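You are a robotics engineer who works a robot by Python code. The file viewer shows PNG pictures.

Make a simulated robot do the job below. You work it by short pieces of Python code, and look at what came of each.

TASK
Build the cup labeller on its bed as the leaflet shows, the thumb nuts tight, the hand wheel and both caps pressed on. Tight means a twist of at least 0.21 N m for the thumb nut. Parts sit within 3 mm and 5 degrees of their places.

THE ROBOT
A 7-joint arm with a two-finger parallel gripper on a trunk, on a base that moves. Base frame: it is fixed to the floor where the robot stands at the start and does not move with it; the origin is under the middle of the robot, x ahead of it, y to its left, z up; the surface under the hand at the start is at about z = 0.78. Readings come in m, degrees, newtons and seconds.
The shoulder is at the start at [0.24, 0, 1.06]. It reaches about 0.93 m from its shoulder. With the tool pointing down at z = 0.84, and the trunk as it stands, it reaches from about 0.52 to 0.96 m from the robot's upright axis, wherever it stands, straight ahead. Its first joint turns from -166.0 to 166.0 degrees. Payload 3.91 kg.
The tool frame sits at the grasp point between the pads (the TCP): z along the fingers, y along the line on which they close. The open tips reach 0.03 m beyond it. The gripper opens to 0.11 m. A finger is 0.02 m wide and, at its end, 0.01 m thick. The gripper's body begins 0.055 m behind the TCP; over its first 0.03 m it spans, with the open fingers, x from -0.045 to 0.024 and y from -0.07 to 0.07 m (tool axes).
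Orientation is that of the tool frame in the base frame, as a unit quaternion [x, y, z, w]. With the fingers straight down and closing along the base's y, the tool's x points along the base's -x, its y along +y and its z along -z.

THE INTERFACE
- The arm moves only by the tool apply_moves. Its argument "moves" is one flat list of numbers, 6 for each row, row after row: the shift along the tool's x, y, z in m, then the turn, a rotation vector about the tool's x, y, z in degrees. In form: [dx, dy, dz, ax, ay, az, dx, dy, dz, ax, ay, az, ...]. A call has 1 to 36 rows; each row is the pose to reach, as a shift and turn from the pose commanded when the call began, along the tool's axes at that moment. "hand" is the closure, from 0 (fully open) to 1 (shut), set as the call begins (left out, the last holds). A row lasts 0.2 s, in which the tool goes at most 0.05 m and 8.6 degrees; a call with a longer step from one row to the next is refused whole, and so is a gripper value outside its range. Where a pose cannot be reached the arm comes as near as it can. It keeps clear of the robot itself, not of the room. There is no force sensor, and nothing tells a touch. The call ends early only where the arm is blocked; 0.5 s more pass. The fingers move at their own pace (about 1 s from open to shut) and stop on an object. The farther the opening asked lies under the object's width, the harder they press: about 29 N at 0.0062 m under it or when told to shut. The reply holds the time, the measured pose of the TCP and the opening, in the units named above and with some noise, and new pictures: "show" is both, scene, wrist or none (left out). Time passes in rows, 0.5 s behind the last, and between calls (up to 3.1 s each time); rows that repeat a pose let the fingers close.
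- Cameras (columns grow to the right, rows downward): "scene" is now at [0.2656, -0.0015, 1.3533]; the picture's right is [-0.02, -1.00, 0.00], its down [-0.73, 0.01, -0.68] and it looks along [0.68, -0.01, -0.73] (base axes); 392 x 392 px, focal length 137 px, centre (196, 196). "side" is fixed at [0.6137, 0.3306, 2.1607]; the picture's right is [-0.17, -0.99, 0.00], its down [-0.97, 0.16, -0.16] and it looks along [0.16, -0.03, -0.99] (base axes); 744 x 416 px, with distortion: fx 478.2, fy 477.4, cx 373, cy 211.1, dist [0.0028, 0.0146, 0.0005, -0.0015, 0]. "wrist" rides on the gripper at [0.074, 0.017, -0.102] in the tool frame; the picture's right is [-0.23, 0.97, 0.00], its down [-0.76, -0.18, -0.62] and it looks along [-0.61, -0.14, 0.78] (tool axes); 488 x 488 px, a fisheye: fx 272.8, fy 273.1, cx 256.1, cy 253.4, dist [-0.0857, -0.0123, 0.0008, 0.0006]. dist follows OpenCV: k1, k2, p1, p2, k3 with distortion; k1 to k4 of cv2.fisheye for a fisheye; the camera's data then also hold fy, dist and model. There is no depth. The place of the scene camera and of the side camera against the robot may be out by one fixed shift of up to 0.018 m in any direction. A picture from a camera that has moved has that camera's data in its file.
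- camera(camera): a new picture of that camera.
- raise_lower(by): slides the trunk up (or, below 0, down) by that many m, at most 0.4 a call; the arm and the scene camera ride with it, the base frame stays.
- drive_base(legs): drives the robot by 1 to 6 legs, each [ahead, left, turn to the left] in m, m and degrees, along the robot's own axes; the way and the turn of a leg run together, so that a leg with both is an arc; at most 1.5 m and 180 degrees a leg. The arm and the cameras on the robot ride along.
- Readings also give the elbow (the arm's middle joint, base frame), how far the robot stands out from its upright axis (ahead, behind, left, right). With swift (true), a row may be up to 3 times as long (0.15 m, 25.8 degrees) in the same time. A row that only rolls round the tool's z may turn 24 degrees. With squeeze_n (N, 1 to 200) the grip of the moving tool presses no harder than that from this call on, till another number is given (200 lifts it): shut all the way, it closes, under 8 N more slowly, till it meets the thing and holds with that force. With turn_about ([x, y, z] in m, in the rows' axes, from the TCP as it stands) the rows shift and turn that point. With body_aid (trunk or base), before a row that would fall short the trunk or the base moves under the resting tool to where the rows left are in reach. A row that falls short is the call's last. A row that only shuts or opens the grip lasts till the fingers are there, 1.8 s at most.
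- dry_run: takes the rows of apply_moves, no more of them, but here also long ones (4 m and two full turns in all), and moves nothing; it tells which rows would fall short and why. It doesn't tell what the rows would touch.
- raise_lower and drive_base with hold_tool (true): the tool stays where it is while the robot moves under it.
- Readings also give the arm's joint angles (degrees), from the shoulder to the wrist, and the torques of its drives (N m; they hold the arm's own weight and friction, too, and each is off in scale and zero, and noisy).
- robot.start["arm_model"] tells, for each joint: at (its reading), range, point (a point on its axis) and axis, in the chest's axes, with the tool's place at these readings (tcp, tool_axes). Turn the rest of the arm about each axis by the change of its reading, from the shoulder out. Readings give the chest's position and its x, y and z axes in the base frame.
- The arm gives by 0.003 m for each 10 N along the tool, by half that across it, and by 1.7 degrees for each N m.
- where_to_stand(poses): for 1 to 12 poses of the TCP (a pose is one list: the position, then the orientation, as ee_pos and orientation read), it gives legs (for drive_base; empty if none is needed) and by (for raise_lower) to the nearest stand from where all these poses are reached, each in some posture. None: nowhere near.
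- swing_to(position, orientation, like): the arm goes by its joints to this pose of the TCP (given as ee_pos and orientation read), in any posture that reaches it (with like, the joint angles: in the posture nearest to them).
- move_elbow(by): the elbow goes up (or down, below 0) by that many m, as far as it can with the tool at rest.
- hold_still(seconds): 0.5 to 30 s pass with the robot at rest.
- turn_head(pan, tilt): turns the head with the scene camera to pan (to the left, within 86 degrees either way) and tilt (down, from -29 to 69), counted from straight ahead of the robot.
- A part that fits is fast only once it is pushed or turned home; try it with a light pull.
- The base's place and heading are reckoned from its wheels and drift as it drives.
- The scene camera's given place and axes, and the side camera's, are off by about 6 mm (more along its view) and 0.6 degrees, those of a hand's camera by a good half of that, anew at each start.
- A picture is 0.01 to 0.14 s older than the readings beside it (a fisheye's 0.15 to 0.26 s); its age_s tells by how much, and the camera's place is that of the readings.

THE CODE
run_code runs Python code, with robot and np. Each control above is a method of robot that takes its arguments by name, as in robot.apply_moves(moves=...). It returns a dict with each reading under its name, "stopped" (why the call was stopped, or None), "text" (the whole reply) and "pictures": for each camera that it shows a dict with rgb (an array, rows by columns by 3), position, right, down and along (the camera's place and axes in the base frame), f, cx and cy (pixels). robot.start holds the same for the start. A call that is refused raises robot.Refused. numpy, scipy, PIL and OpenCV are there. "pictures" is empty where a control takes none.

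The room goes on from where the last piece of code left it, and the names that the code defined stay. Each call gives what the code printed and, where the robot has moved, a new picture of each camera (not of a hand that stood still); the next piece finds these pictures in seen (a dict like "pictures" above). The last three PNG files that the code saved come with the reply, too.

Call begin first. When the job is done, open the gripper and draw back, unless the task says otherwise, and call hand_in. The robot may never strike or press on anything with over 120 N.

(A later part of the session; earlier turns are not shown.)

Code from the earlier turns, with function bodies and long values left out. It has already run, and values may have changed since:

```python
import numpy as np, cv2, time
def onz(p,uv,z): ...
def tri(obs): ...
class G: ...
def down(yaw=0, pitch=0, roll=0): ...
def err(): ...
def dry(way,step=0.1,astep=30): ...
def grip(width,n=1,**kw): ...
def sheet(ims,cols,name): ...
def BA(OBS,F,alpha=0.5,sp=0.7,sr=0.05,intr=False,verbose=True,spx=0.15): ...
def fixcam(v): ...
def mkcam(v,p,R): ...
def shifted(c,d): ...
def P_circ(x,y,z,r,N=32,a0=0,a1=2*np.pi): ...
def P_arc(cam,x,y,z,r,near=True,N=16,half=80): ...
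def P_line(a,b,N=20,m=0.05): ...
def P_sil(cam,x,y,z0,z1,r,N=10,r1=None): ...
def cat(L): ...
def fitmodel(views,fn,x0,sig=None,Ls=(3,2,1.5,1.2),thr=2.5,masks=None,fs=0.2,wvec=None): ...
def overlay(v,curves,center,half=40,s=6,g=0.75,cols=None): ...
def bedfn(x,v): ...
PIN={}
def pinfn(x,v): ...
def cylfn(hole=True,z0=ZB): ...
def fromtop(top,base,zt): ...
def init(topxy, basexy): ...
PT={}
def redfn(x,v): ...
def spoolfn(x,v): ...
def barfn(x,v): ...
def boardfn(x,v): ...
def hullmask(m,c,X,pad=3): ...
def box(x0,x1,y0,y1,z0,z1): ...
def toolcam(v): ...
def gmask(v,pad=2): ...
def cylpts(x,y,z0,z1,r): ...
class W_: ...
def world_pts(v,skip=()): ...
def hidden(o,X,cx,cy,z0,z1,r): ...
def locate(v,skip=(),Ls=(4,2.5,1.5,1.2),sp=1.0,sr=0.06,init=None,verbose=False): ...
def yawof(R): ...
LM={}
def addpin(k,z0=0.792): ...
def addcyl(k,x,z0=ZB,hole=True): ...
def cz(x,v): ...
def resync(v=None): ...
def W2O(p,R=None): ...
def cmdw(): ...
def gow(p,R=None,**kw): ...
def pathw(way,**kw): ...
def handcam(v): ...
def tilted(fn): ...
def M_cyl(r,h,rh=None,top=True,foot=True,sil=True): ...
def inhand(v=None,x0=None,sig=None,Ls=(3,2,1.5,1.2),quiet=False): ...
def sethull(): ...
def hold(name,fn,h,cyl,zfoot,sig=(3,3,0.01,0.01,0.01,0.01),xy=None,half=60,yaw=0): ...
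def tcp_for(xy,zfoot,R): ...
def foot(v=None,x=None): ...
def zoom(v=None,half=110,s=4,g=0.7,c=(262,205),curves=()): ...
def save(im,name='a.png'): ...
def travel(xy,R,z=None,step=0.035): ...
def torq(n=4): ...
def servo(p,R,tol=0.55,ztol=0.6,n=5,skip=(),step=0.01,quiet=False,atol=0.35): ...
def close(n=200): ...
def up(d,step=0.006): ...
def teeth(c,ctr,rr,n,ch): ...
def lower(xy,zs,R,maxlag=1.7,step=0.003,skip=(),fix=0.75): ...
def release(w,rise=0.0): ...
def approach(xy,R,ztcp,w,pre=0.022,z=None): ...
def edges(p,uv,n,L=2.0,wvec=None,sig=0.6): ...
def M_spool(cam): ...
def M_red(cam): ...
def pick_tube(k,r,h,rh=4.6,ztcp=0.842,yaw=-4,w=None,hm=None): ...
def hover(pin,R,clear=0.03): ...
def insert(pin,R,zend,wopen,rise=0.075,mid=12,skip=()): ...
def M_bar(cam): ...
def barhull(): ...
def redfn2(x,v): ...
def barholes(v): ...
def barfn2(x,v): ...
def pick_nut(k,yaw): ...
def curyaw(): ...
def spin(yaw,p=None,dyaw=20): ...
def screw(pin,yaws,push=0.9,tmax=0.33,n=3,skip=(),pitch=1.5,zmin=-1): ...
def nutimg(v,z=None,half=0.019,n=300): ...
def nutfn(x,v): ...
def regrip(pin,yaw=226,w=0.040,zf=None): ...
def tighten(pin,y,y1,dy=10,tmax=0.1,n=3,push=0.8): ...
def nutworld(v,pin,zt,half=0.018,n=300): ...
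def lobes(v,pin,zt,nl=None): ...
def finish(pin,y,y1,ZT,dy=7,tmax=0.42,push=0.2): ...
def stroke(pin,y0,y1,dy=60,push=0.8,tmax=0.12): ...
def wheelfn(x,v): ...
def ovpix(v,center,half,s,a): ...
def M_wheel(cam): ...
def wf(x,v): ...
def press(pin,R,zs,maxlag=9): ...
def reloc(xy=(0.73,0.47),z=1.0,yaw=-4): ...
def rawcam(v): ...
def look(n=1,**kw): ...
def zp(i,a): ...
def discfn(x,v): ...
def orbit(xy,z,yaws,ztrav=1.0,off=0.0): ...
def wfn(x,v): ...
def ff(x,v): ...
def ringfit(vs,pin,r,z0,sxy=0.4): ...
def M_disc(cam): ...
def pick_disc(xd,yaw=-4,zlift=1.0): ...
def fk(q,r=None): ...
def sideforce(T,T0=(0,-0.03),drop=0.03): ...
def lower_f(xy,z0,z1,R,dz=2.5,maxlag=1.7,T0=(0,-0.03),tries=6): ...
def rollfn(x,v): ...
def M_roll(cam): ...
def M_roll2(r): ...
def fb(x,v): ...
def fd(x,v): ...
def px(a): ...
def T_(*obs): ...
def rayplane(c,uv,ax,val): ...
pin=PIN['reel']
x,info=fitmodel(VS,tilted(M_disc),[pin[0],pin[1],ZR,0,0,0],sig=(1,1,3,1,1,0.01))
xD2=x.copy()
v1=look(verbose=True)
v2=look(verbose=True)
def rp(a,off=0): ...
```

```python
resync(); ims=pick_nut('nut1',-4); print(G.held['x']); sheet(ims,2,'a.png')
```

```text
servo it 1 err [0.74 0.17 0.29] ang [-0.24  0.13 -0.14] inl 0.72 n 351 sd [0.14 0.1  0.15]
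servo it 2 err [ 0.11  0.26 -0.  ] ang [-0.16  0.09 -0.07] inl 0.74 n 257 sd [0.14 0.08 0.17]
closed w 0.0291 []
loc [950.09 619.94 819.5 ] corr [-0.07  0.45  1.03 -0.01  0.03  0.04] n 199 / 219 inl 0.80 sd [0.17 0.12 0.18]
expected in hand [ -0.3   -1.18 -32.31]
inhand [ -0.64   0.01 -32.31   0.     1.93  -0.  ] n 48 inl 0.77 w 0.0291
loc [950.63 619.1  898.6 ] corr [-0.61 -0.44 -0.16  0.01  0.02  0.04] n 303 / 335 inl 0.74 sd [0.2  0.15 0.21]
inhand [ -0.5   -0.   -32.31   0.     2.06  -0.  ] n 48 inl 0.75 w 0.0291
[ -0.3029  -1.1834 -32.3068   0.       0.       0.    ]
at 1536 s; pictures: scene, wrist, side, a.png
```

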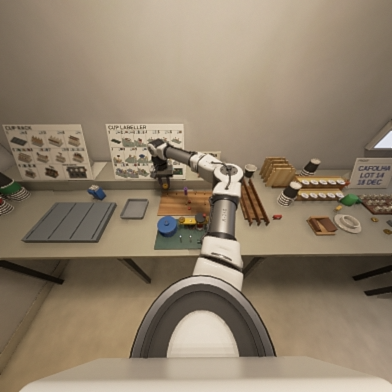

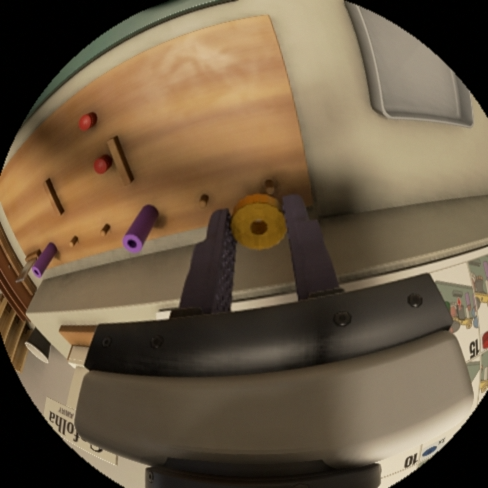

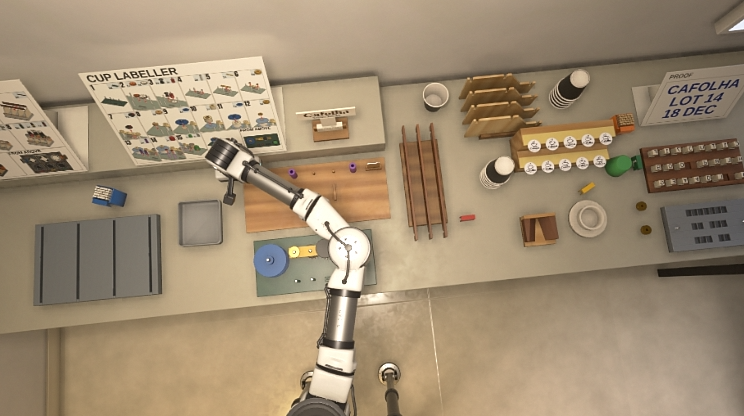

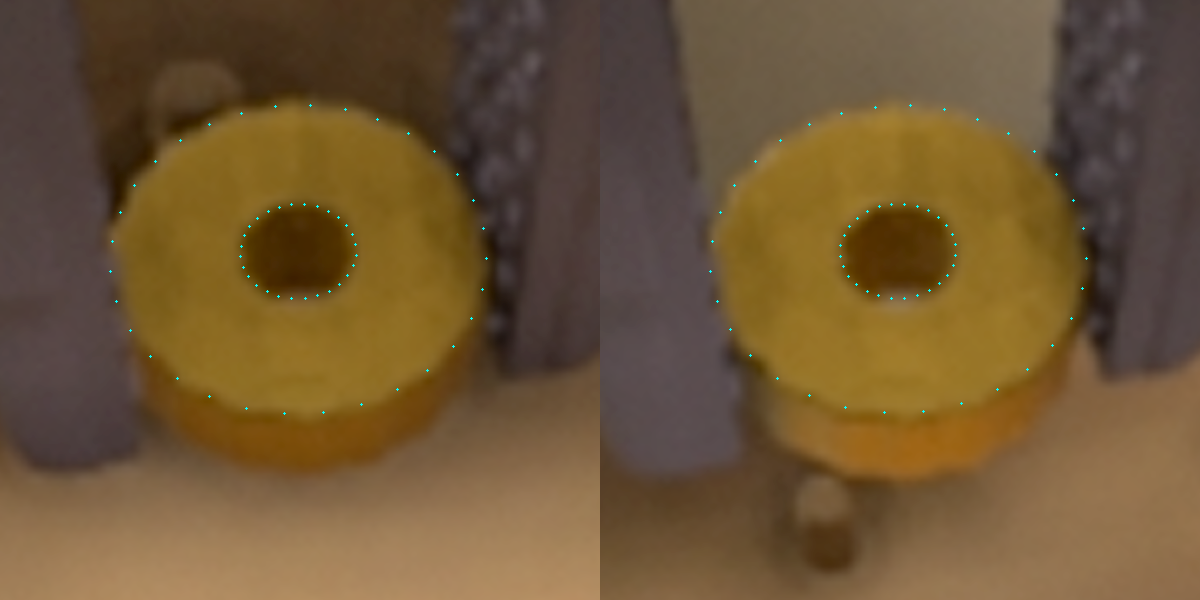

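```python
G.held['x']=np.array([-0.35,0,-32.3,0,0,0.]); sethull()
pin=PIN['reel']
travel([pin[0]/1e3,pin[1]/1e3],down(-4),z=0.96); print(G.q)
spin(100,[pin[0]/1e3,pin[1]/1e3,0.95]); print(G.q)
spin(200,[pin[0]/1e3,pin[1]/1e3,0.94]); print(G.q); look(verbose=True); resync()
```

```text
[ 42.5 100.9 -85.6 125.4 101.4 -87.4  82.9]
[ 42.1  94.1 -83.7 125.7  96.8 -92.6 -20.3]
[  41.6   88.   -82.9  126.    92.4  -96.9 -120.1]
loc [720.46 601.9  938.24] corr [ 0.04  0.26  0.2   0.04 -0.    0.07] n 288 / 308 inl 0.81 sd [0.21 0.16 0.25]
at 1546 s; pictures: scene, wrist, side
```

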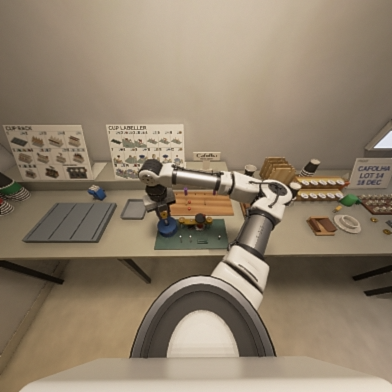

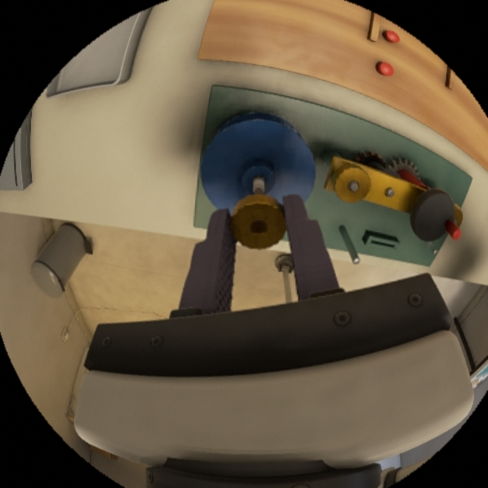

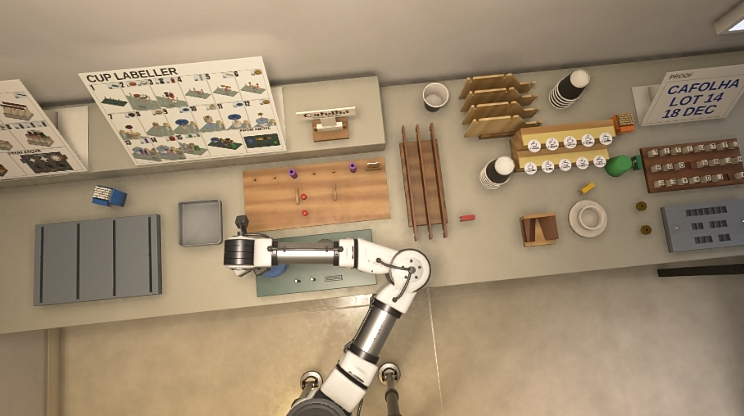

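```python
Y0=232; R=down(Y0); spin(Y0,tcp_for(pin[:2],pin[2]+15,R)); print(G.q)
servo(tcp_for(pin[:2],pin[2]+3,R),R,step=0.006); x,im=inhand(); T=torq(3); print(T)
ok=lower(pin[:2],[pin[2],pin[2]-3,pin[2]-6,pin[2]-9,pin[2]-11,pin[2]-12.5],R); print(ok,foot(),pin[2]-foot()[2])
x,im2=inhand()
print(dry([W2O(cmdw()[0],down(y)) for y in (172,112,52,-8,-68)]))
sheet([im,im2],2,'a.png')
```

```text
[  41.6   85.7  -84.4  126.    89.9  -97.1 -152. ]
servo it 2 err [ 0.03 -0.24 -0.34] ang [-0.14  0.2  -0.19] inl 0.86 n 277 sd [0.16 0.17 0.2 ]
inhand [ -0.8    0.14 -32.3   -0.04   2.98  -0.  ] n 39 inl 0.62 w 0.0291
[ 0.58   13.1167  8.6133  0.1067 -0.0067  0.01   -0.0467]
foot z 874.4 err [-0.66 -0.16 -0.75] ang [-0.11  0.16 -0.18] w 0.0291 tq [ 0.62 13.22  8.78  0.15 -0.02  0.   -0.12] inl 0.85
foot z 871.4 err [-0.82 -0.27 -0.09] ang [-0.08  0.09 -0.17] w 0.0291 tq [ 0.03 13.09  8.57  0.13 -0.06  0.   -0.05] inl 0.86
foot z 868.4 err [ 0.24 -0.24 -0.88] ang [-0.11  0.08 -0.18] w 0.0291 tq [ 0.35 12.97  8.55  0.35  0.   -0.03 -0.04] inl 0.87
foot z 865.4 err [ 0.33 -0.4  -0.  ] ang [-0.05  0.12 -0.17] w 0.0291 tq [ 0.44 13.1   8.07  0.6  -0.06  0.   -0.07] inl 0.88
foot z 863.4 err [-0.13 -0.41 -0.61] ang [-0.28  0.13 -0.24] w 0.0291 tq [-0.29 12.48  8.89  1.35  0.27  0.68 -0.14] inl 0.87
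foot z 861.9 err [-0.14 -0.37  0.93] ang [-0.27  0.14 -0.23] w 0.0291 tq [-0.76 11.84  8.19  0.55  0.03  0.58 -0.1 ] inl 0.86
True [720.3315 601.048  862.7909] 11.570552472039253
inhand [ -0.71   0.12 -32.3   -0.01  -0.08   0.  ] n 43 inl 0.53 w 0.0291
would fall short: row 6, 7, 8, 9, 10 (row 6: joint 7 at its end (1 is at the shoulder); short by 0.002 m and 160.0 degrees; another posture of the arm reaches the last pose; with body_aid the robot looks for a place from which the rows are in reach)
at 1558 s; pictures: scene, wrist, side, a.png
```

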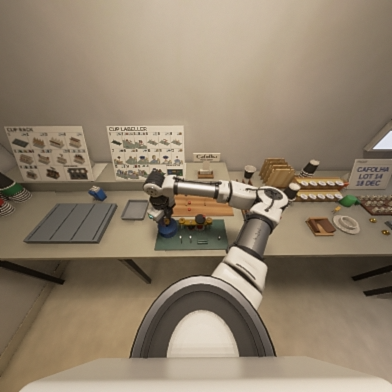

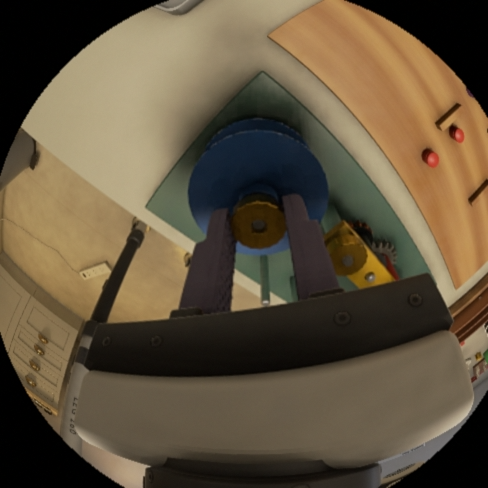

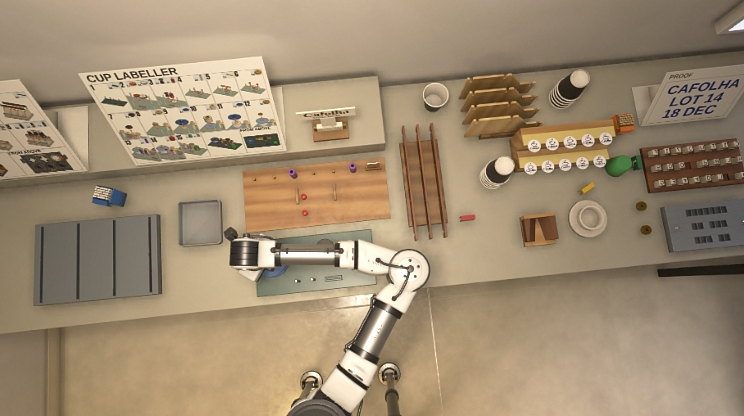

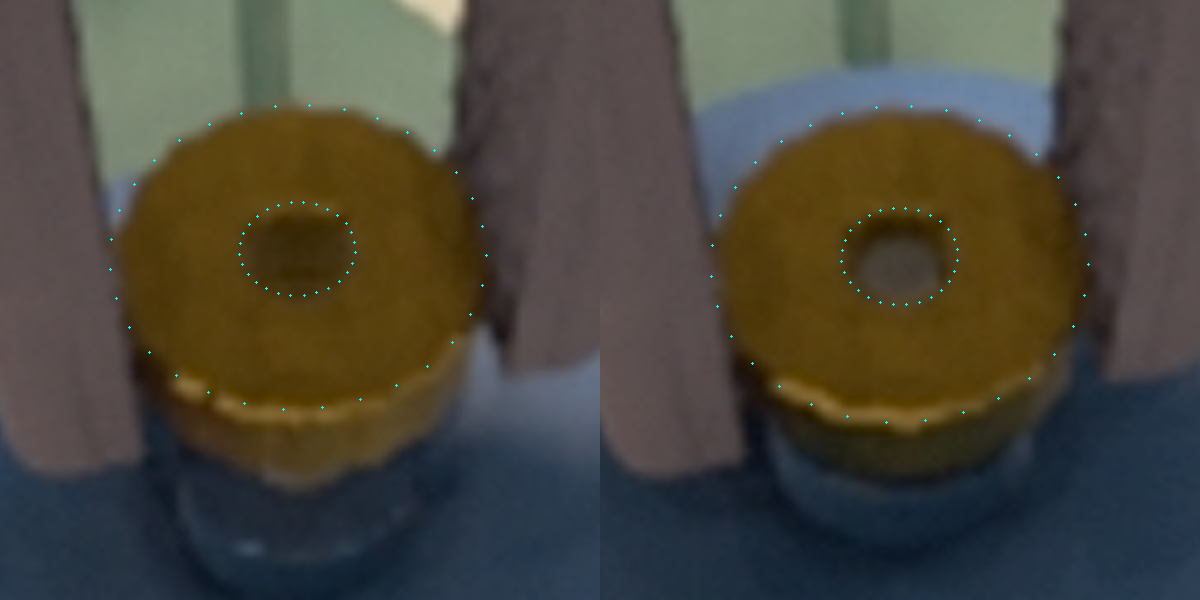

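```python
y,t=stroke(pin,232,-68); tot=232-y; print(y,t,tot)
save(zoom(half=100,s=4))
```

```text
yaw 172 z 862.47 err [-0.1  0.1  0.7] t7 first 0.0 t567 [-0.02, -0.01, -0.06] w 0.0291 j7 -92.9 inl 0.83
yaw 112 z 862.46 err [0.1 0.1 1. ] t7 first 0.02 t567 [-0.43, 0.79, -0.07] w 0.0291 j7 -33.1 inl 0.83
yaw 52 z 862.36 err [ 0.2 -0.1  0.9] t7 first 0.03 t567 [0.63, -0.22, -0.04] w 0.0291 j7 27.4 inl 0.89
yaw -8 z 862.25 err [ 0.2 -0.1  0.9] t7 first -0.05 t567 [0.02, 0.67, -0.01] w 0.0291 j7 87.3 inl 0.77
yaw -68 z 861.82 err [ 0.1 -0.4  0.6] t7 first -0.05 t567 [0.76, 0.58, -0.03] w 0.0291 j7 147.5 inl 0.73
-68 False 300
at 1571 s; pictures: scene, wrist, side, a.png
```

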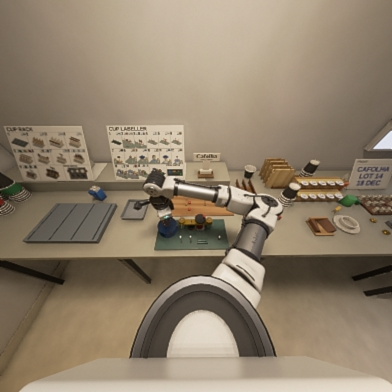

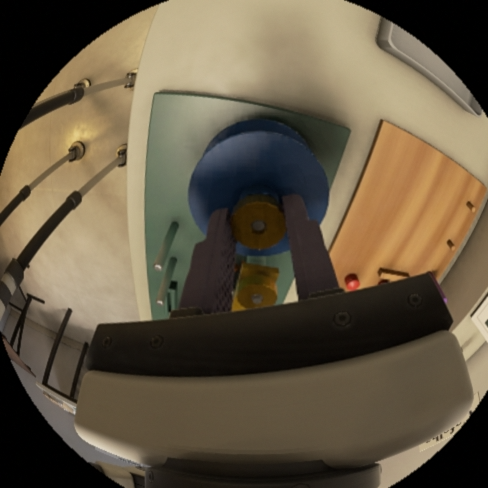

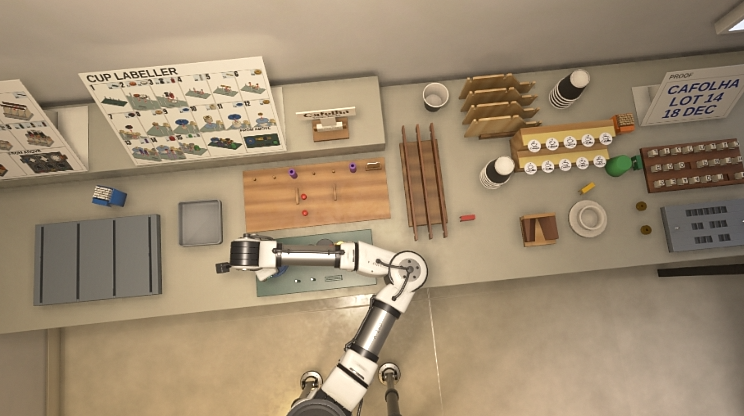

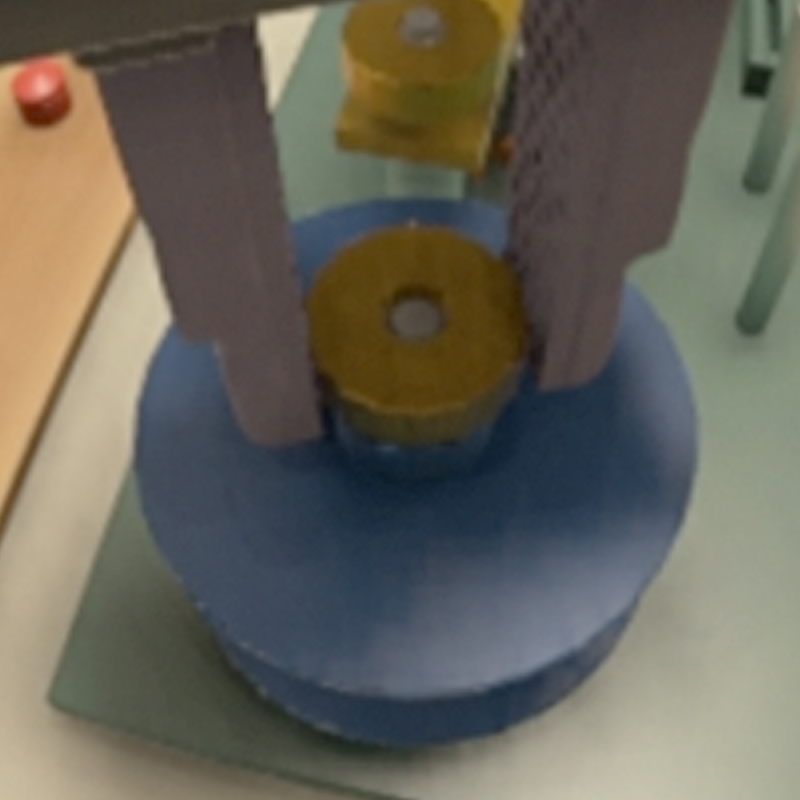

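```python
ims=[]
for i in range(3):
    ims.append(regrip(pin,yaw=232)); y,t=stroke(pin,232,-68); tot+=232-y; print('total',tot,t)
    if t: break
ims.append(zoom(half=100,s=3)); sheet(ims,2,'a.png')
```

```text
servo it 0 err [ 0.36 -0.19 -0.46] ang [-0.07 -0.04 -0.19] inl 0.86 n 269 sd [0.15 0.15 0.19]
closed w 0.0291 []
inhand [  0.24   0.38 -32.31  -0.01  -0.33  -0.  ] n 47 inl 0.68 w 0.0291
foot [720.6  601.52 861.82]
yaw 172 z 861.77 err [ 0.6 -0.1  1. ] t7 first -0.05 t567 [-0.04, -0.03, -0.01] w 0.0291 j7 -92.2 inl 0.89
yaw 112 z 861.60 err [ 0.3 -0.5  0.9] t7 first -0.03 t567 [-0.06, 0.03, -0.07] w 0.0291 j7 -32.3 inl 0.82
yaw 52 z 861.59 err [-0.1 -0.6  1. ] t7 first -0.03 t567 [-0.58, 0.17, 0.0] w 0.0291 j7 27.7 inl 0.89
yaw -8 z 861.36 err [-0.4 -0.1  0.8] t7 first 0.0 t567 [-0.14, -0.07, -0.11] w 0.0291 j7 87.4 inl 0.77
yaw -68 z 860.99 err [-0.   0.2  0.7] t7 first 0.04 t567 [-0.04, -0.71, -0.05] w 0.0291 j7 147.1 inl 0.73
total 600 False
servo it 0 err [0.2  0.38 0.44] ang [-0.17 -0.23 -0.03] inl 0.89 n 269 sd [0.14 0.15 0.18]
closed w 0.0293 []
inhand [  0.47   0.21 -33.16  -0.02  -0.07   0.  ] n 46 inl 0.83 w 0.0293
foot [721.   601.78 860.99]
yaw 172 z 860.87 err [ 1.  -0.2  0.9] t7 first -0.06 t567 [-0.08, 0.1, -0.12] w 0.0293 j7 -92.7 inl 0.86
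yaw 112 z 860.72 err [ 0.5 -0.9  0.9] t7 first 0.0 t567 [0.13, 1.42, -0.05] w 0.0293 j7 -32.5 inl 0.84
yaw 52 z 860.72 err [-0.3 -1.   1. ] t7 first -0.04 t567 [-0.52, 0.88, -0.05] w 0.0293 j7 26.8 inl 0.92
yaw -8 z 860.33 err [-0.5 -0.1  0.7] t7 first -0.07 t567 [-0.46, 0.77, -0.05] w 0.0293 j7 87.1 inl 0.79
yaw -68 z 859.98 err [-0.2  0.3  0.7] t7 first 0.02 t567 [-0.76, 0.22, 0.01] w 0.0293 j7 146.5 inl 0.70
total 900 False
servo it 1 err [-0.15 -0.06  0.28] ang [ 0.18  0.05 -0.14] inl 0.87 n 264 sd [0.14 0.15 0.17]
closed w 0.029 []
inhand [ -0.15   0.16 -33.22  -0.02  -0.01   0.  ] n 35 inl 0.89 w 0.029
foot [720.6  601.3  859.98]
yaw 172 z 859.80 err [ 0.4 -0.   0.9] t7 first 0.03 t567 [0.08, 0.61, 0.0] w 0.029 j7 -92.1 inl 0.88
yaw 112 z 859.64 err [ 0.1 -0.2  0.9] t7 first 0.0 t567 [0.05, 0.09, -0.12] w 0.029 j7 -32.4 inl 0.83
yaw 52 z 859.54 err [ 0.1 -0.3  1. ] t7 first -0.06 t567 [-0.01, 0.72, -0.02] w 0.029 j7 27.7 inl 0.90
yaw -8 z 859.41 err [-0.1 -0.2  0.9] t7 first 0.0 t567 [0.08, -0.02, -0.08] w 0.029 j7 87.5 inl 0.79
yaw -68 z 859.02 err [-0.   0.   0.7] t7 first -0.03 t567 [-0.02, 0.02, -0.11] w 0.029 j7 146.7 inl 0.72
total 1200 False
at 1653 s; pictures: scene, wrist, side, a.png
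```

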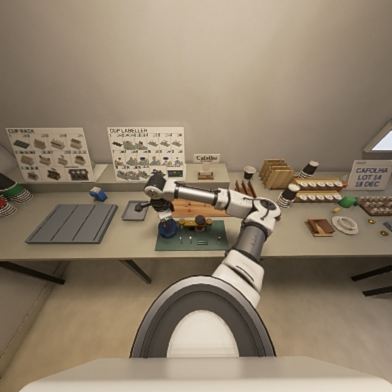

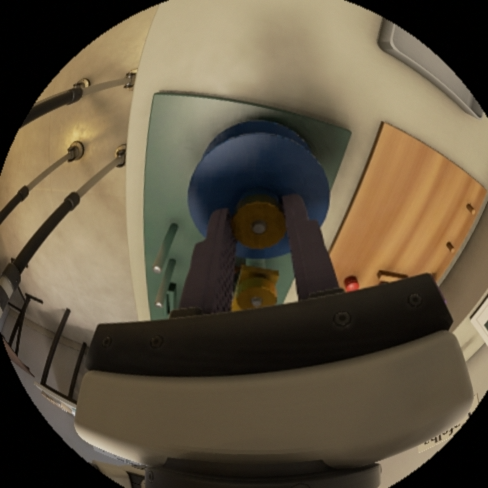

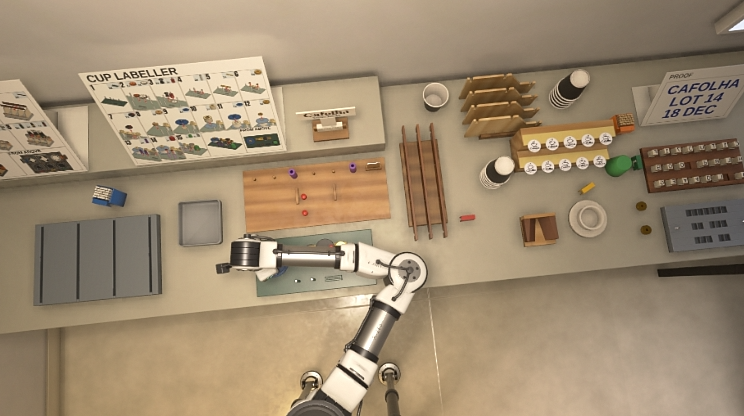

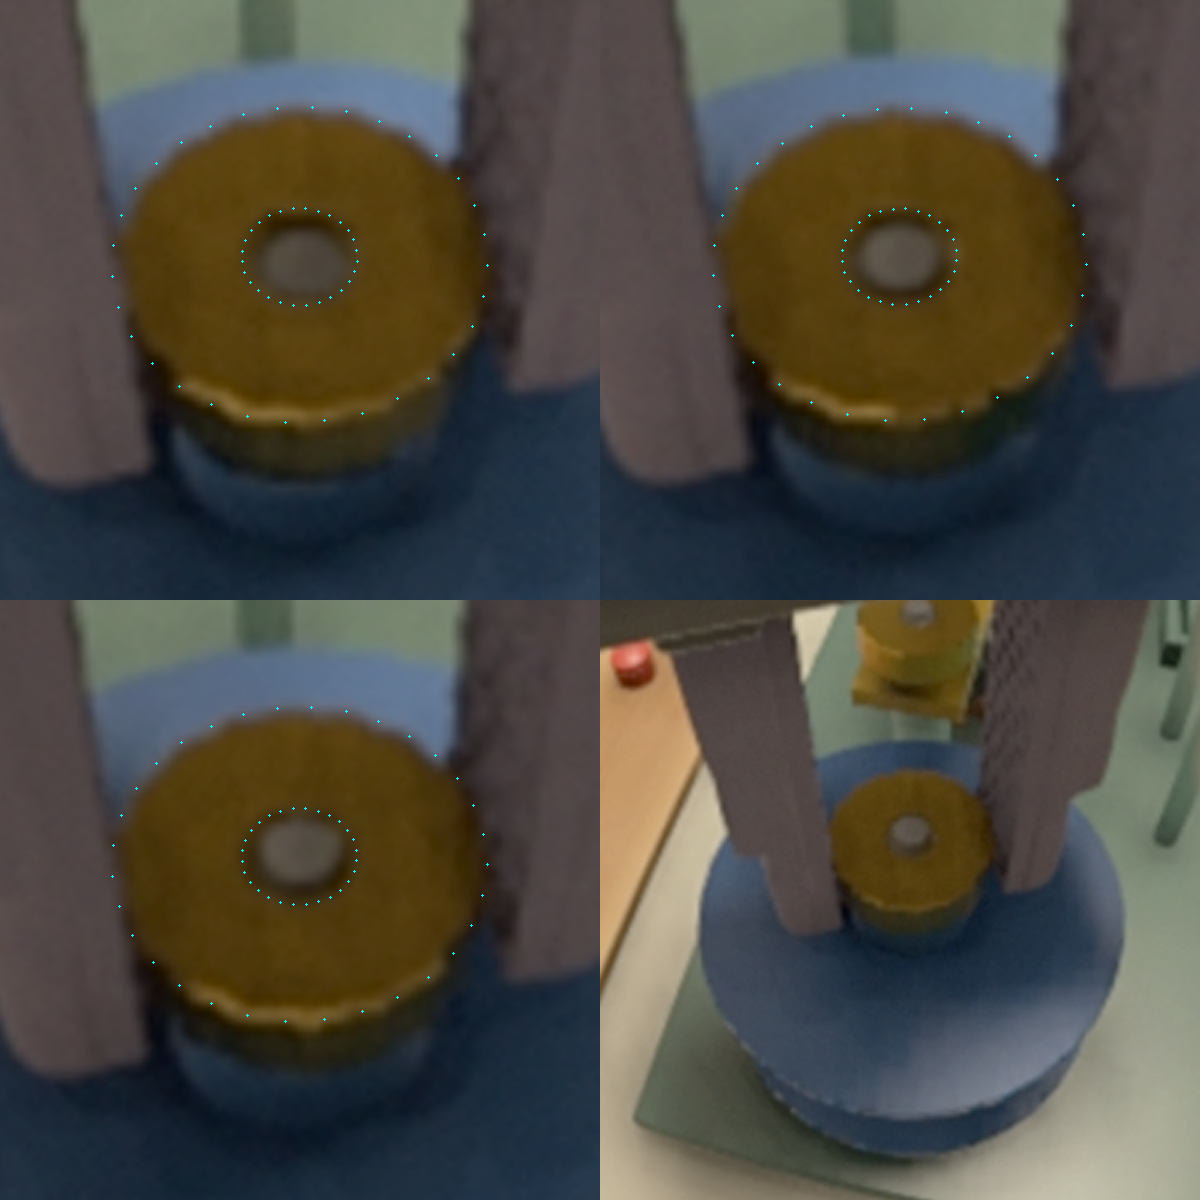

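```python
im=regrip(pin,yaw=232,zf=857.6); y,t=stroke(pin,232,-68,dy=30,tmax=0.14); tot+=232-y; print('total',tot,t,y)
sheet([im,zoom(half=100,s=3)],2,'a.png')
```

```text
servo it 1 err [ 0.42 -0.22 -0.33] ang [ 0.05  0.26 -0.26] inl 0.87 n 259 sd [0.14 0.16 0.18]
closed w 0.0288 []
inhand [  1.15   0.03 -32.42  -0.01  -1.92  -0.  ] n 41 inl 0.54 w 0.0288
foot [720.72 601.43 857.6 ]
yaw 202 z 857.54 err [ 0.2 -0.1  0.9] t7 first -0.1 t567 [-0.08, 0.65, 0.0] w 0.0288 j7 -122.2 inl 0.79
yaw 172 z 857.47 err [ 0.4 -0.1  0.9] t7 first -0.03 t567 [-0.53, 0.55, -0.05] w 0.0288 j7 -92.4 inl 0.87
yaw 142 z 857.24 err [ 0.4 -0.1  0.7] t7 first -0.05 t567 [-0.55, 0.75, 0.02] w 0.0288 j7 -62.3 inl 0.86
yaw 112 z 857.30 err [ 0.3 -0.4  1. ] t7 first -0.08 t567 [-0.47, 0.68, -0.02] w 0.0288 j7 -32.3 inl 0.83
yaw 82 z 857.25 err [ 0.3 -0.5  0.9] t7 first -0.04 t567 [-0.4, 0.68, -0.07] w 0.0288 j7 -2.4 inl 0.85
yaw 52 z 857.11 err [-0.1 -0.5  0.8] t7 first 0.03 t567 [-0.39, 0.81, -0.02] w 0.0288 j7 27.2 inl 0.90
yaw 22 z 856.99 err [-0.2 -0.2  0.8] t7 first 0.01 t567 [-0.44, 0.17, -0.05] w 0.0288 j7 56.9 inl 0.86
yaw -8 z 856.94 err [-0.2 -0.2  0.9] t7 first 0.09 t567 [-0.54, 0.35, 0.08] w 0.0288 j7 86.9 inl 0.79
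yaw -38 z 856.93 err [ 0.4 -0.6  0.9] t7 first 0.18 t567 [-0.52, 0.48, 0.04] w 0.0287 j7 116.5 inl 0.79
total 1470 True -38
at 1684 s; pictures: scene, wrist, side, a.png
```

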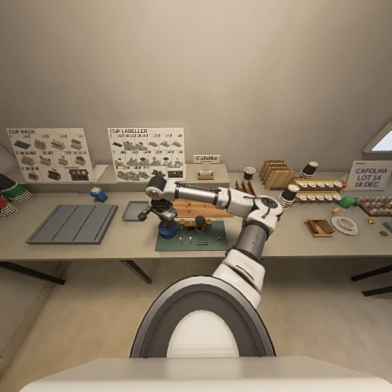

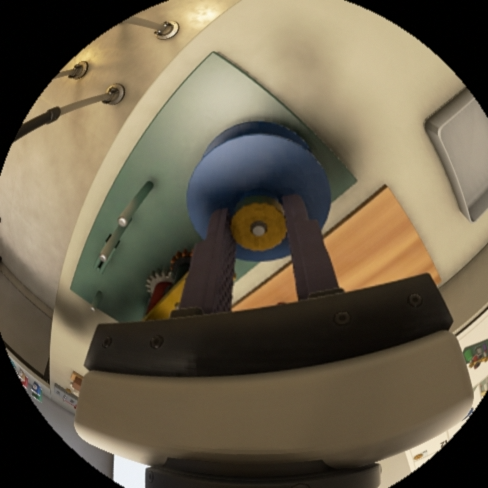

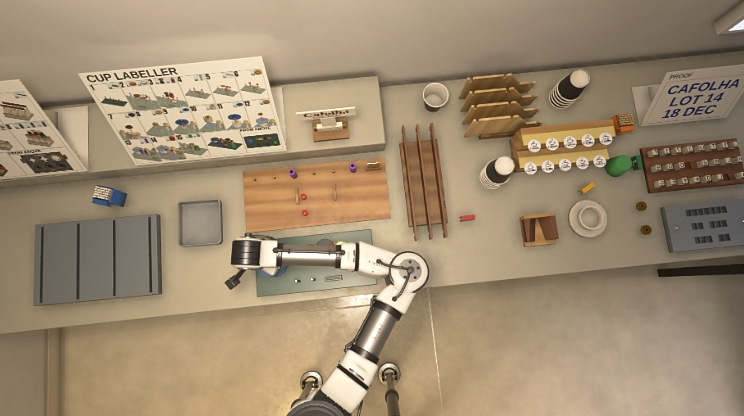

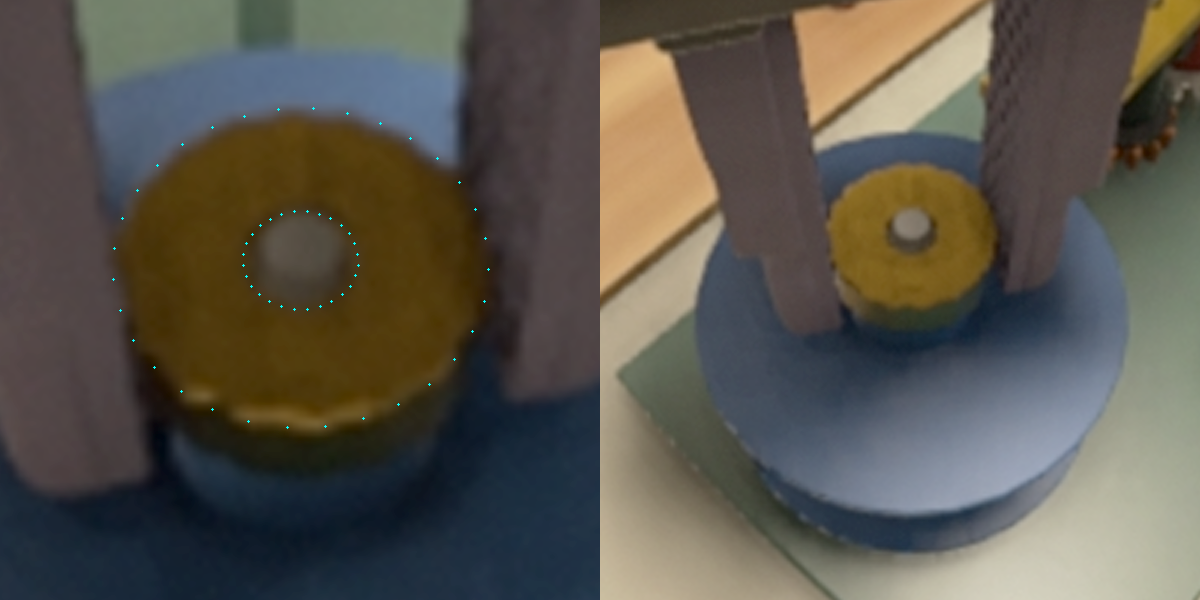

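```python
im=regrip(pin,yaw=110,zf=856.9)
ZT=870.8
print(lobes(G.v,pin,ZT,18))
y,t,ims=finish(pin,110,-2,ZT,dy=7,tmax=0.40); print(y,t)
sheet(ims[-8:],4,'a.png')
```

```text
servo it 2 err [-0.12  0.21  0.25] ang [-0.12  0.28 -0.23] inl 0.82 n 250 sd [0.14 0.12 0.14]
closed w 0.0287 []
inhand [  0.36  -0.05 -33.     0.02  -1.29  -0.  ] n 40 inl 0.55 w 0.0287
foot [720.6  601.82 856.9 ]
(18, -0.2, 0.087)
103 first 0.09 lag first -0.66 then 0.01 lag -0.05 z 856.89 w 0.0282 (18, -2.5, 0.216) inl 0.82
96 first 0.15 lag first -0.57 then -0.02 lag -0.01 z 856.93 w 0.0282 (18, 8.5, 0.145) inl 0.84
89 first 0.14 lag first -0.62 then 0.07 lag 0.07 z 856.94 w 0.0282 (18, 4.2, 0.11) inl 0.84
82 first 0.13 lag first -0.28 then 0.09 lag 0.25 z 856.89 w 0.0282 (18, -4.0, 0.096) inl 0.86
75 first 0.17 lag first -0.69 then 0.02 lag 0.01 z 856.94 w 0.0282 (18, -8.3, 0.188) inl 0.86
68 first 0.12 lag first -0.59 then 0.17 lag 0.08 z 856.96 w 0.0282 (18, 5.1, 0.154) inl 0.87
61 first 0.16 lag first -0.33 then 0.09 lag 0.23 z 856.94 w 0.0282 (18, -1.9, 0.148) inl 0.88
54 first 0.26 lag first -0.36 then 0.12 lag 0.19 z 856.90 w 0.0282 (18, -7.9, 0.095) inl 0.89
47 first 0.22 lag first -0.69 then 0.08 lag -0.10 z 856.74 w 0.0282 (18, 3.6, 0.089) inl 0.92
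40 first 0.23 lag first -0.48 then 0.19 lag 0.23 z 856.97 w 0.0282 (18, -1.5, 0.104) inl 0.86
33 first 0.27 lag first -0.59 then 0.17 lag 0.06 z 857.04 w 0.0282 (18, -8.8, 0.092) inl 0.84
26 first 0.22 lag first -0.57 then 0.11 lag 0.04 z 856.97 w 0.0282 (18, 3.9, 0.092) inl 0.84
19 first 0.38 lag first -0.47 then 0.2 lag 0.16 z 856.74 w 0.0282 (18, -3.1, 0.106) inl 0.86
19 True
at 1709 s; pictures: scene, wrist, side, a.png
```

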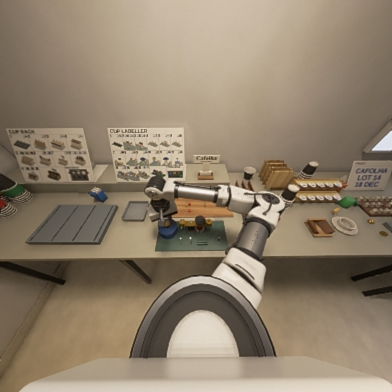

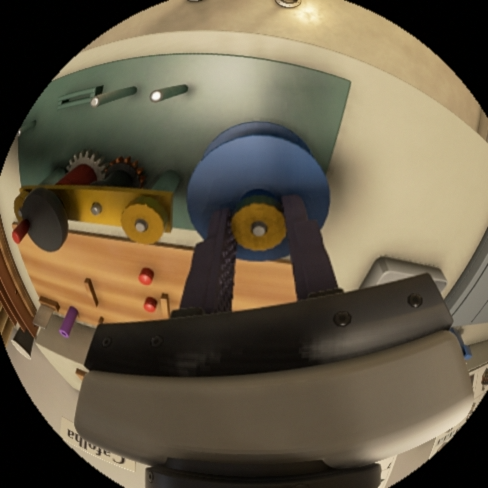

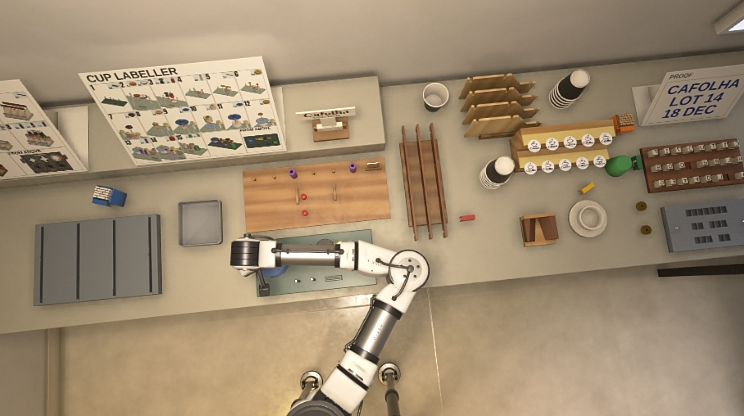

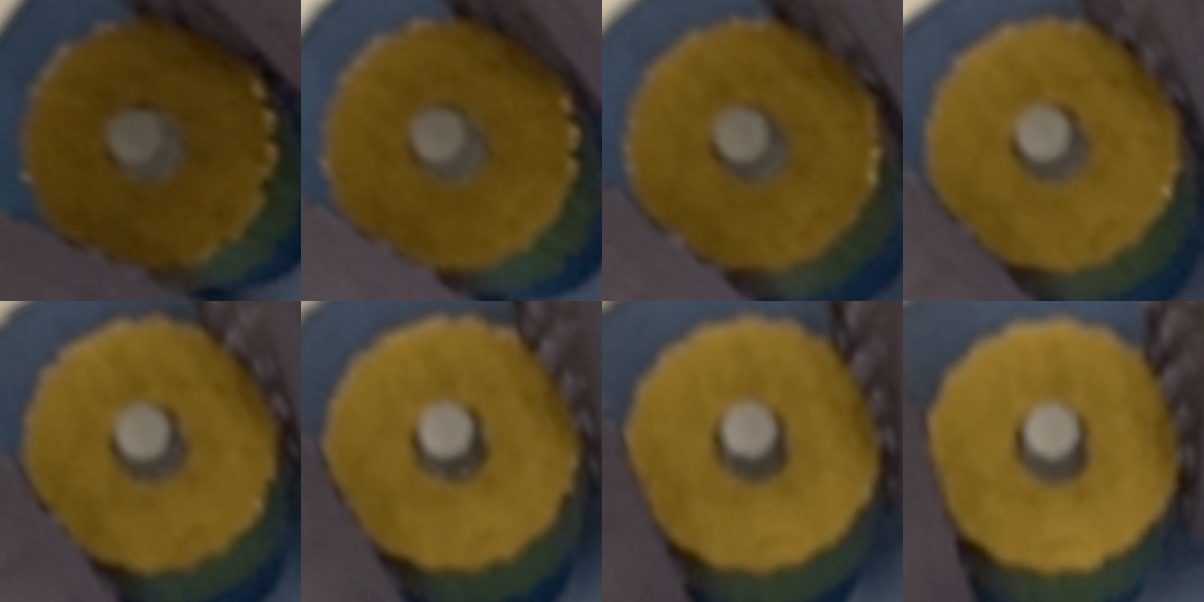

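```python
y,t,ims=finish(pin,19,-23,ZT,dy=7,tmax=0.47); print(y,t)
sheet(ims[-8:],4,'a.png')
```

```text
12 first 0.33 lag first -0.64 then 0.08 lag -0.05 z 856.75 w 0.0282 (18, 9.6, 0.131) inl 0.81
5 first 0.25 lag first -0.41 then 0.15 lag 0.16 z 856.84 w 0.0282 (18, 2.7, 0.106) inl 0.81
-2 first 0.29 lag first -0.06 then 0.1 lag 0.44 z 857.11 w 0.0283 (18, -2.7, 0.084) inl 0.76
-9 first 0.13 lag first -0.87 then 0.13 lag -0.07 z 856.96 w 0.0283 (18, -8.6, 0.067) inl 0.77
-16 first 0.31 lag first -0.68 then 0.25 lag 0.31 z 856.95 w 0.0289 (18, 9.1, 0.088) inl 0.77
-23 first 0.18 lag first -0.54 then 0.06 lag 0.31 z 857.32 w 0.0288 (18, -7.8, 0.093) inl 0.77
-23 False
at 1716 s; pictures: scene, wrist, side, a.png
```

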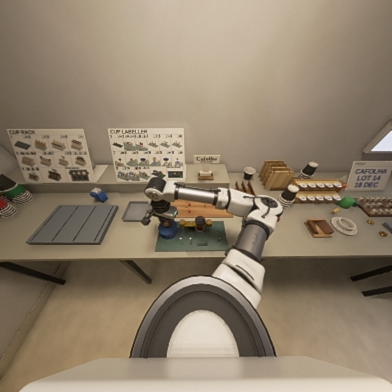

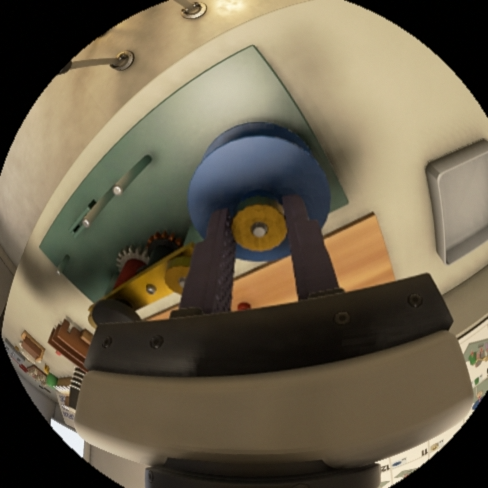

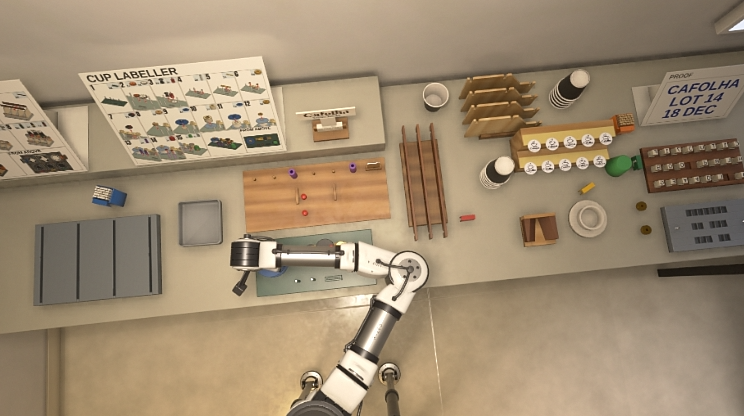

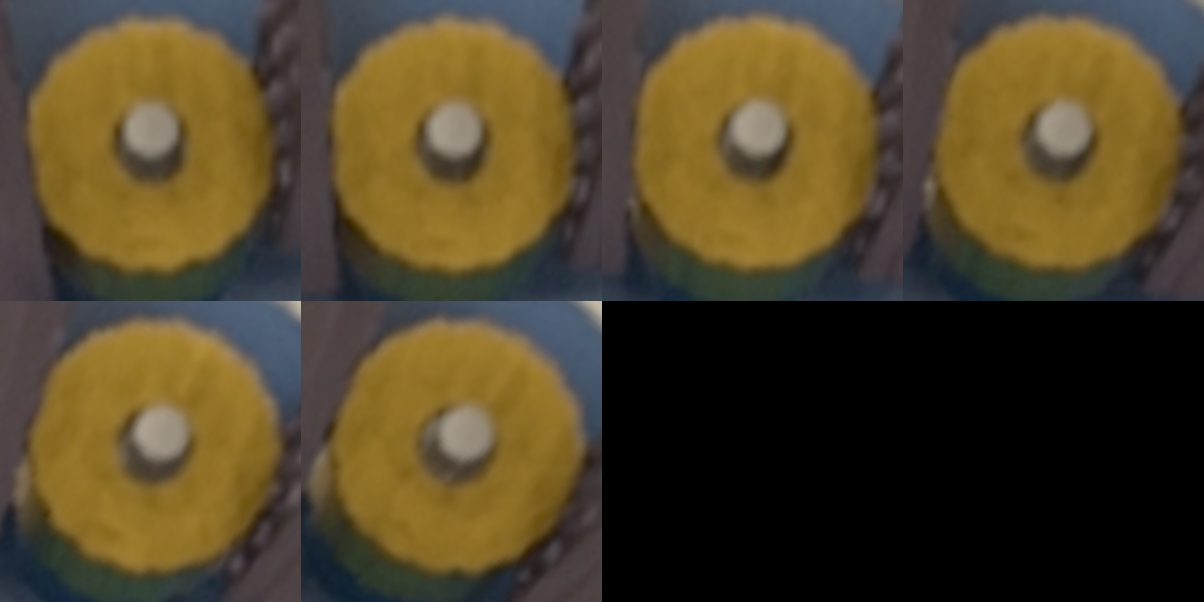

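```python
release(0.042); v=look(verbose=True); resync(); up(0.02); up(0.05,0.015); v=look(verbose=True)
xr,fn=ringfit([v],pin,15,ZT)
LM['nutC']=dict(fn=lambda v,p=pin.copy():P_circ(p[0]/1e3,p[1]/1e3,0.8708,0.0148,24),cyl=[(pin[0]/1e3,pin[1]/1e3,0.857,0.871,0.015)])
im0=overlay(v,[],np.r_[pin[:2],860]/1e3,half=60,s=5)
spin(-4,[0.80,0.55,0.96]); look(verbose=True); resync()
print(PT['pu1'],PT['pu2'])
ims=pick_tube('pu1',9.3,50); print(G.held['x']); sheet([im0]+ims,3,'a.png')
```

```text
loc [719.84 601.79 889.77] corr [-0.1   0.05  0.88  0.03  0.    0.02] n 209 / 229 inl 0.74 sd [0.13 0.15 0.22]
loc [719.1  601.27 959.74] corr [-0.3  -0.47 -0.23  0.05 -0.03 -0.07] n 342 / 368 inl 0.84 sd [0.19 0.2  0.23]
ring [720.52 601.41 872.31  14.59] inl 0.85
loc [801.54 550.4  958.92] corr [ 0.35  0.49  0.07  0.08 -0.02 -0.02] n 541 / 547 inl 0.87 sd [0.16 0.15 0.17]
[959.4596 507.8173 837.1626   9.2318   4.5757] [947.1451 334.4723 837.1341   9.2579   4.5384]
servo it 1 err [0.8  0.14 0.51] ang [ 0.01 -0.21  0.18] inl 0.77 n 299 sd [0.12 0.09 0.15]
servo it 2 err [ 0.13 -0.42  0.42] ang [ 0.12 -0.31  0.23] inl 0.68 n 283 sd [0.1  0.08 0.12]
closed w 0.0179 []
loc [959.59 507.39 842.35] corr [ 0.57 -0.7  -0.12 -0.01  0.01  0.02] n 216 / 230 inl 0.75 sd [0.12 0.1  0.12]
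expected in hand [ -0.45   0.29 -55.15]
inhand [ -0.44  -0.06 -55.15  -0.19   0.15   0.  ] n 62 inl 0.65 w 0.0179
loc [958.94 508.6  923.06] corr [ 0.9  -0.27  0.37  0.    0.    0.01] n 273 / 286 inl 0.74 sd [0.19 0.19 0.16]
inhand [ -0.16  -0.07 -55.15  -0.25   0.01  -0.  ] n 60 inl 0.62 w 0.0179
[ -0.453    0.2862 -55.1486   0.       0.       0.    ]
at 1737 s; pictures: scene, wrist, side, a.png
```

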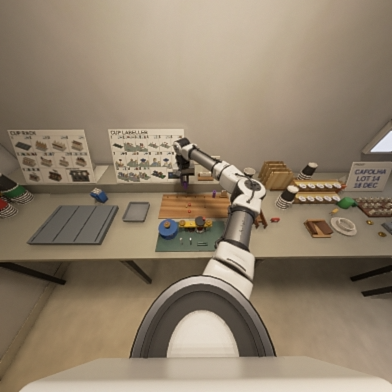

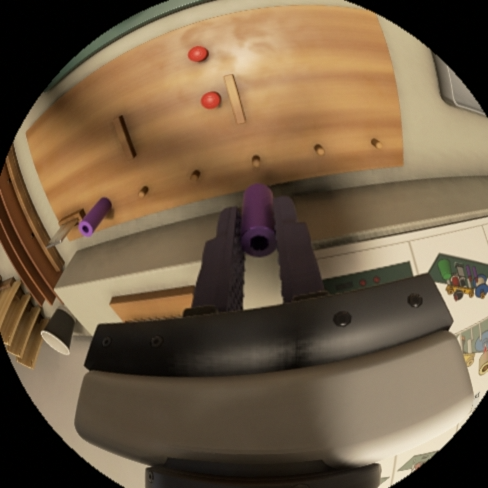

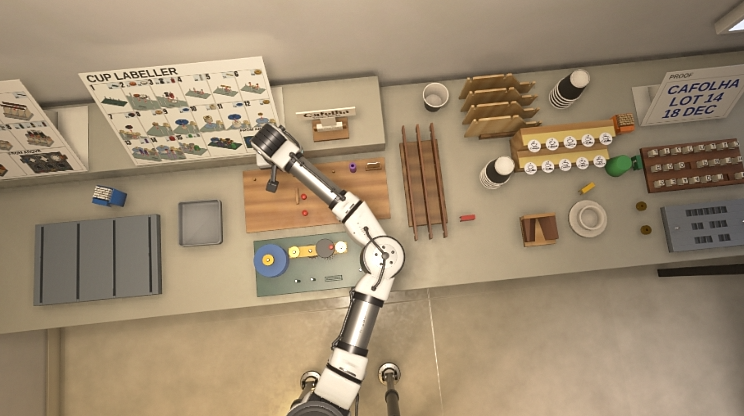

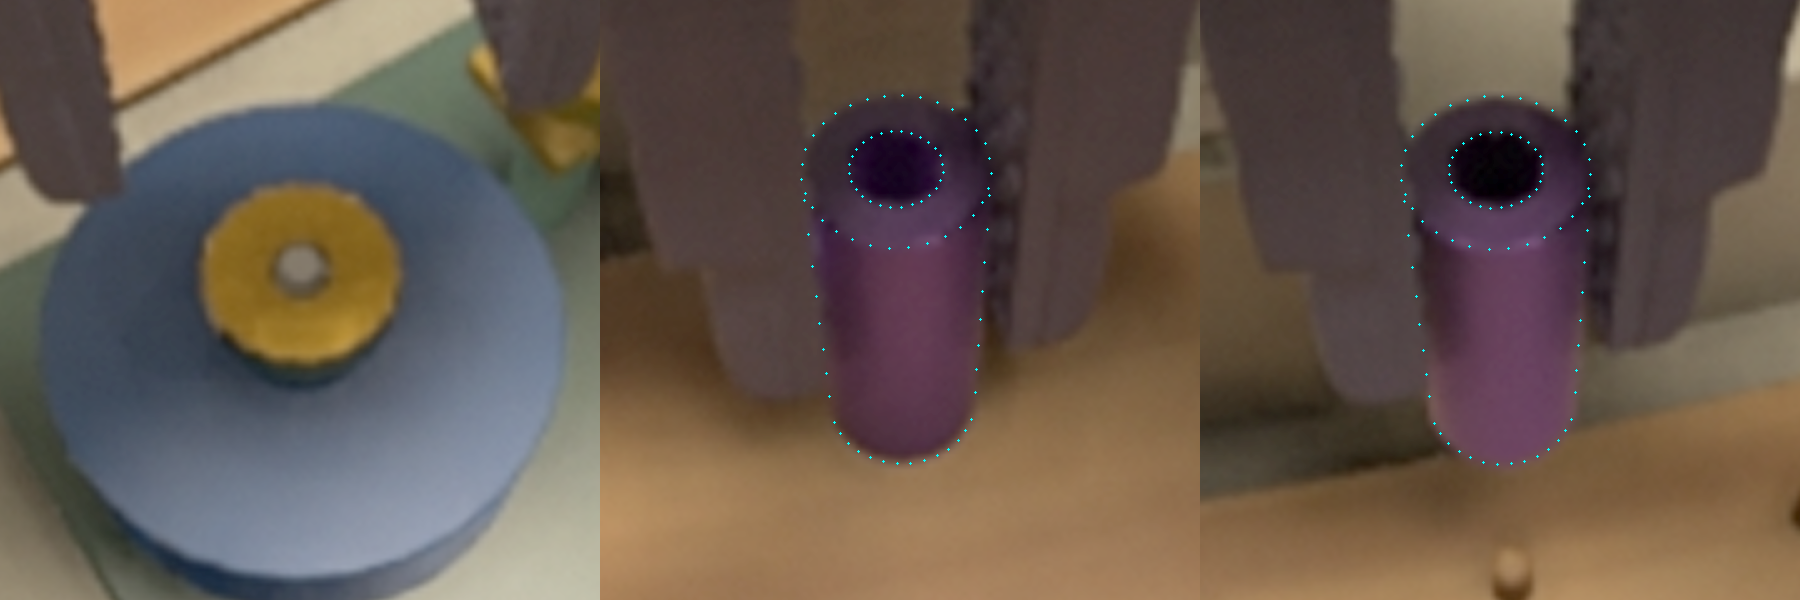

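```python
G.held['x']=np.array([-0.35,0,-55.15,0,0,0.]); sethull()
pin=PIN['f1']; R=down(86); print(pin,PIN['f2'])
print(dry([W2O([0.9595,0.508,0.975],down(-4)),W2O([0.653,0.539,0.975],R),W2O([0.653,0.539,0.845],R),W2O([0.650,0.496,0.823],R),W2O([0.645,0.437,0.823],R),W2O([0.654,0.363,0.823],R)]))
up(0.975-cmdw()[0][2],0.02); spin(86,[0.653,0.539,0.975]); print(G.q)
x,im=hover(pin,R); print(foot(),G.q)
sheet([im,zoom(half=200,s=1.5)],2,'a.png')
```

```text
[653.0128 539.0891 849.6956   3.9151   2.3127] [650.0053 496.2287 850.111    3.948    2.4905]
every row is in reach
[  54.5   79.8  -76.6  140.3   93.6 -106.2   -5.5]
servo it 1 err [ 0.93 -0.02 -0.56] ang [ 0.16 -0.11  0.12] inl 0.80 n 278 sd [0.17 0.24 0.28]
inhand [ -0.33   0.02 -55.15  -0.34   0.22  -0.  ] n 56 inl 0.75 w 0.0179
[654.053  539.2206 872.1337] [ 56.8  82.4 -86.6 140.7  87.7 -97.8  -6.9]
at 1744 s; pictures: scene, wrist, side, a.png
```

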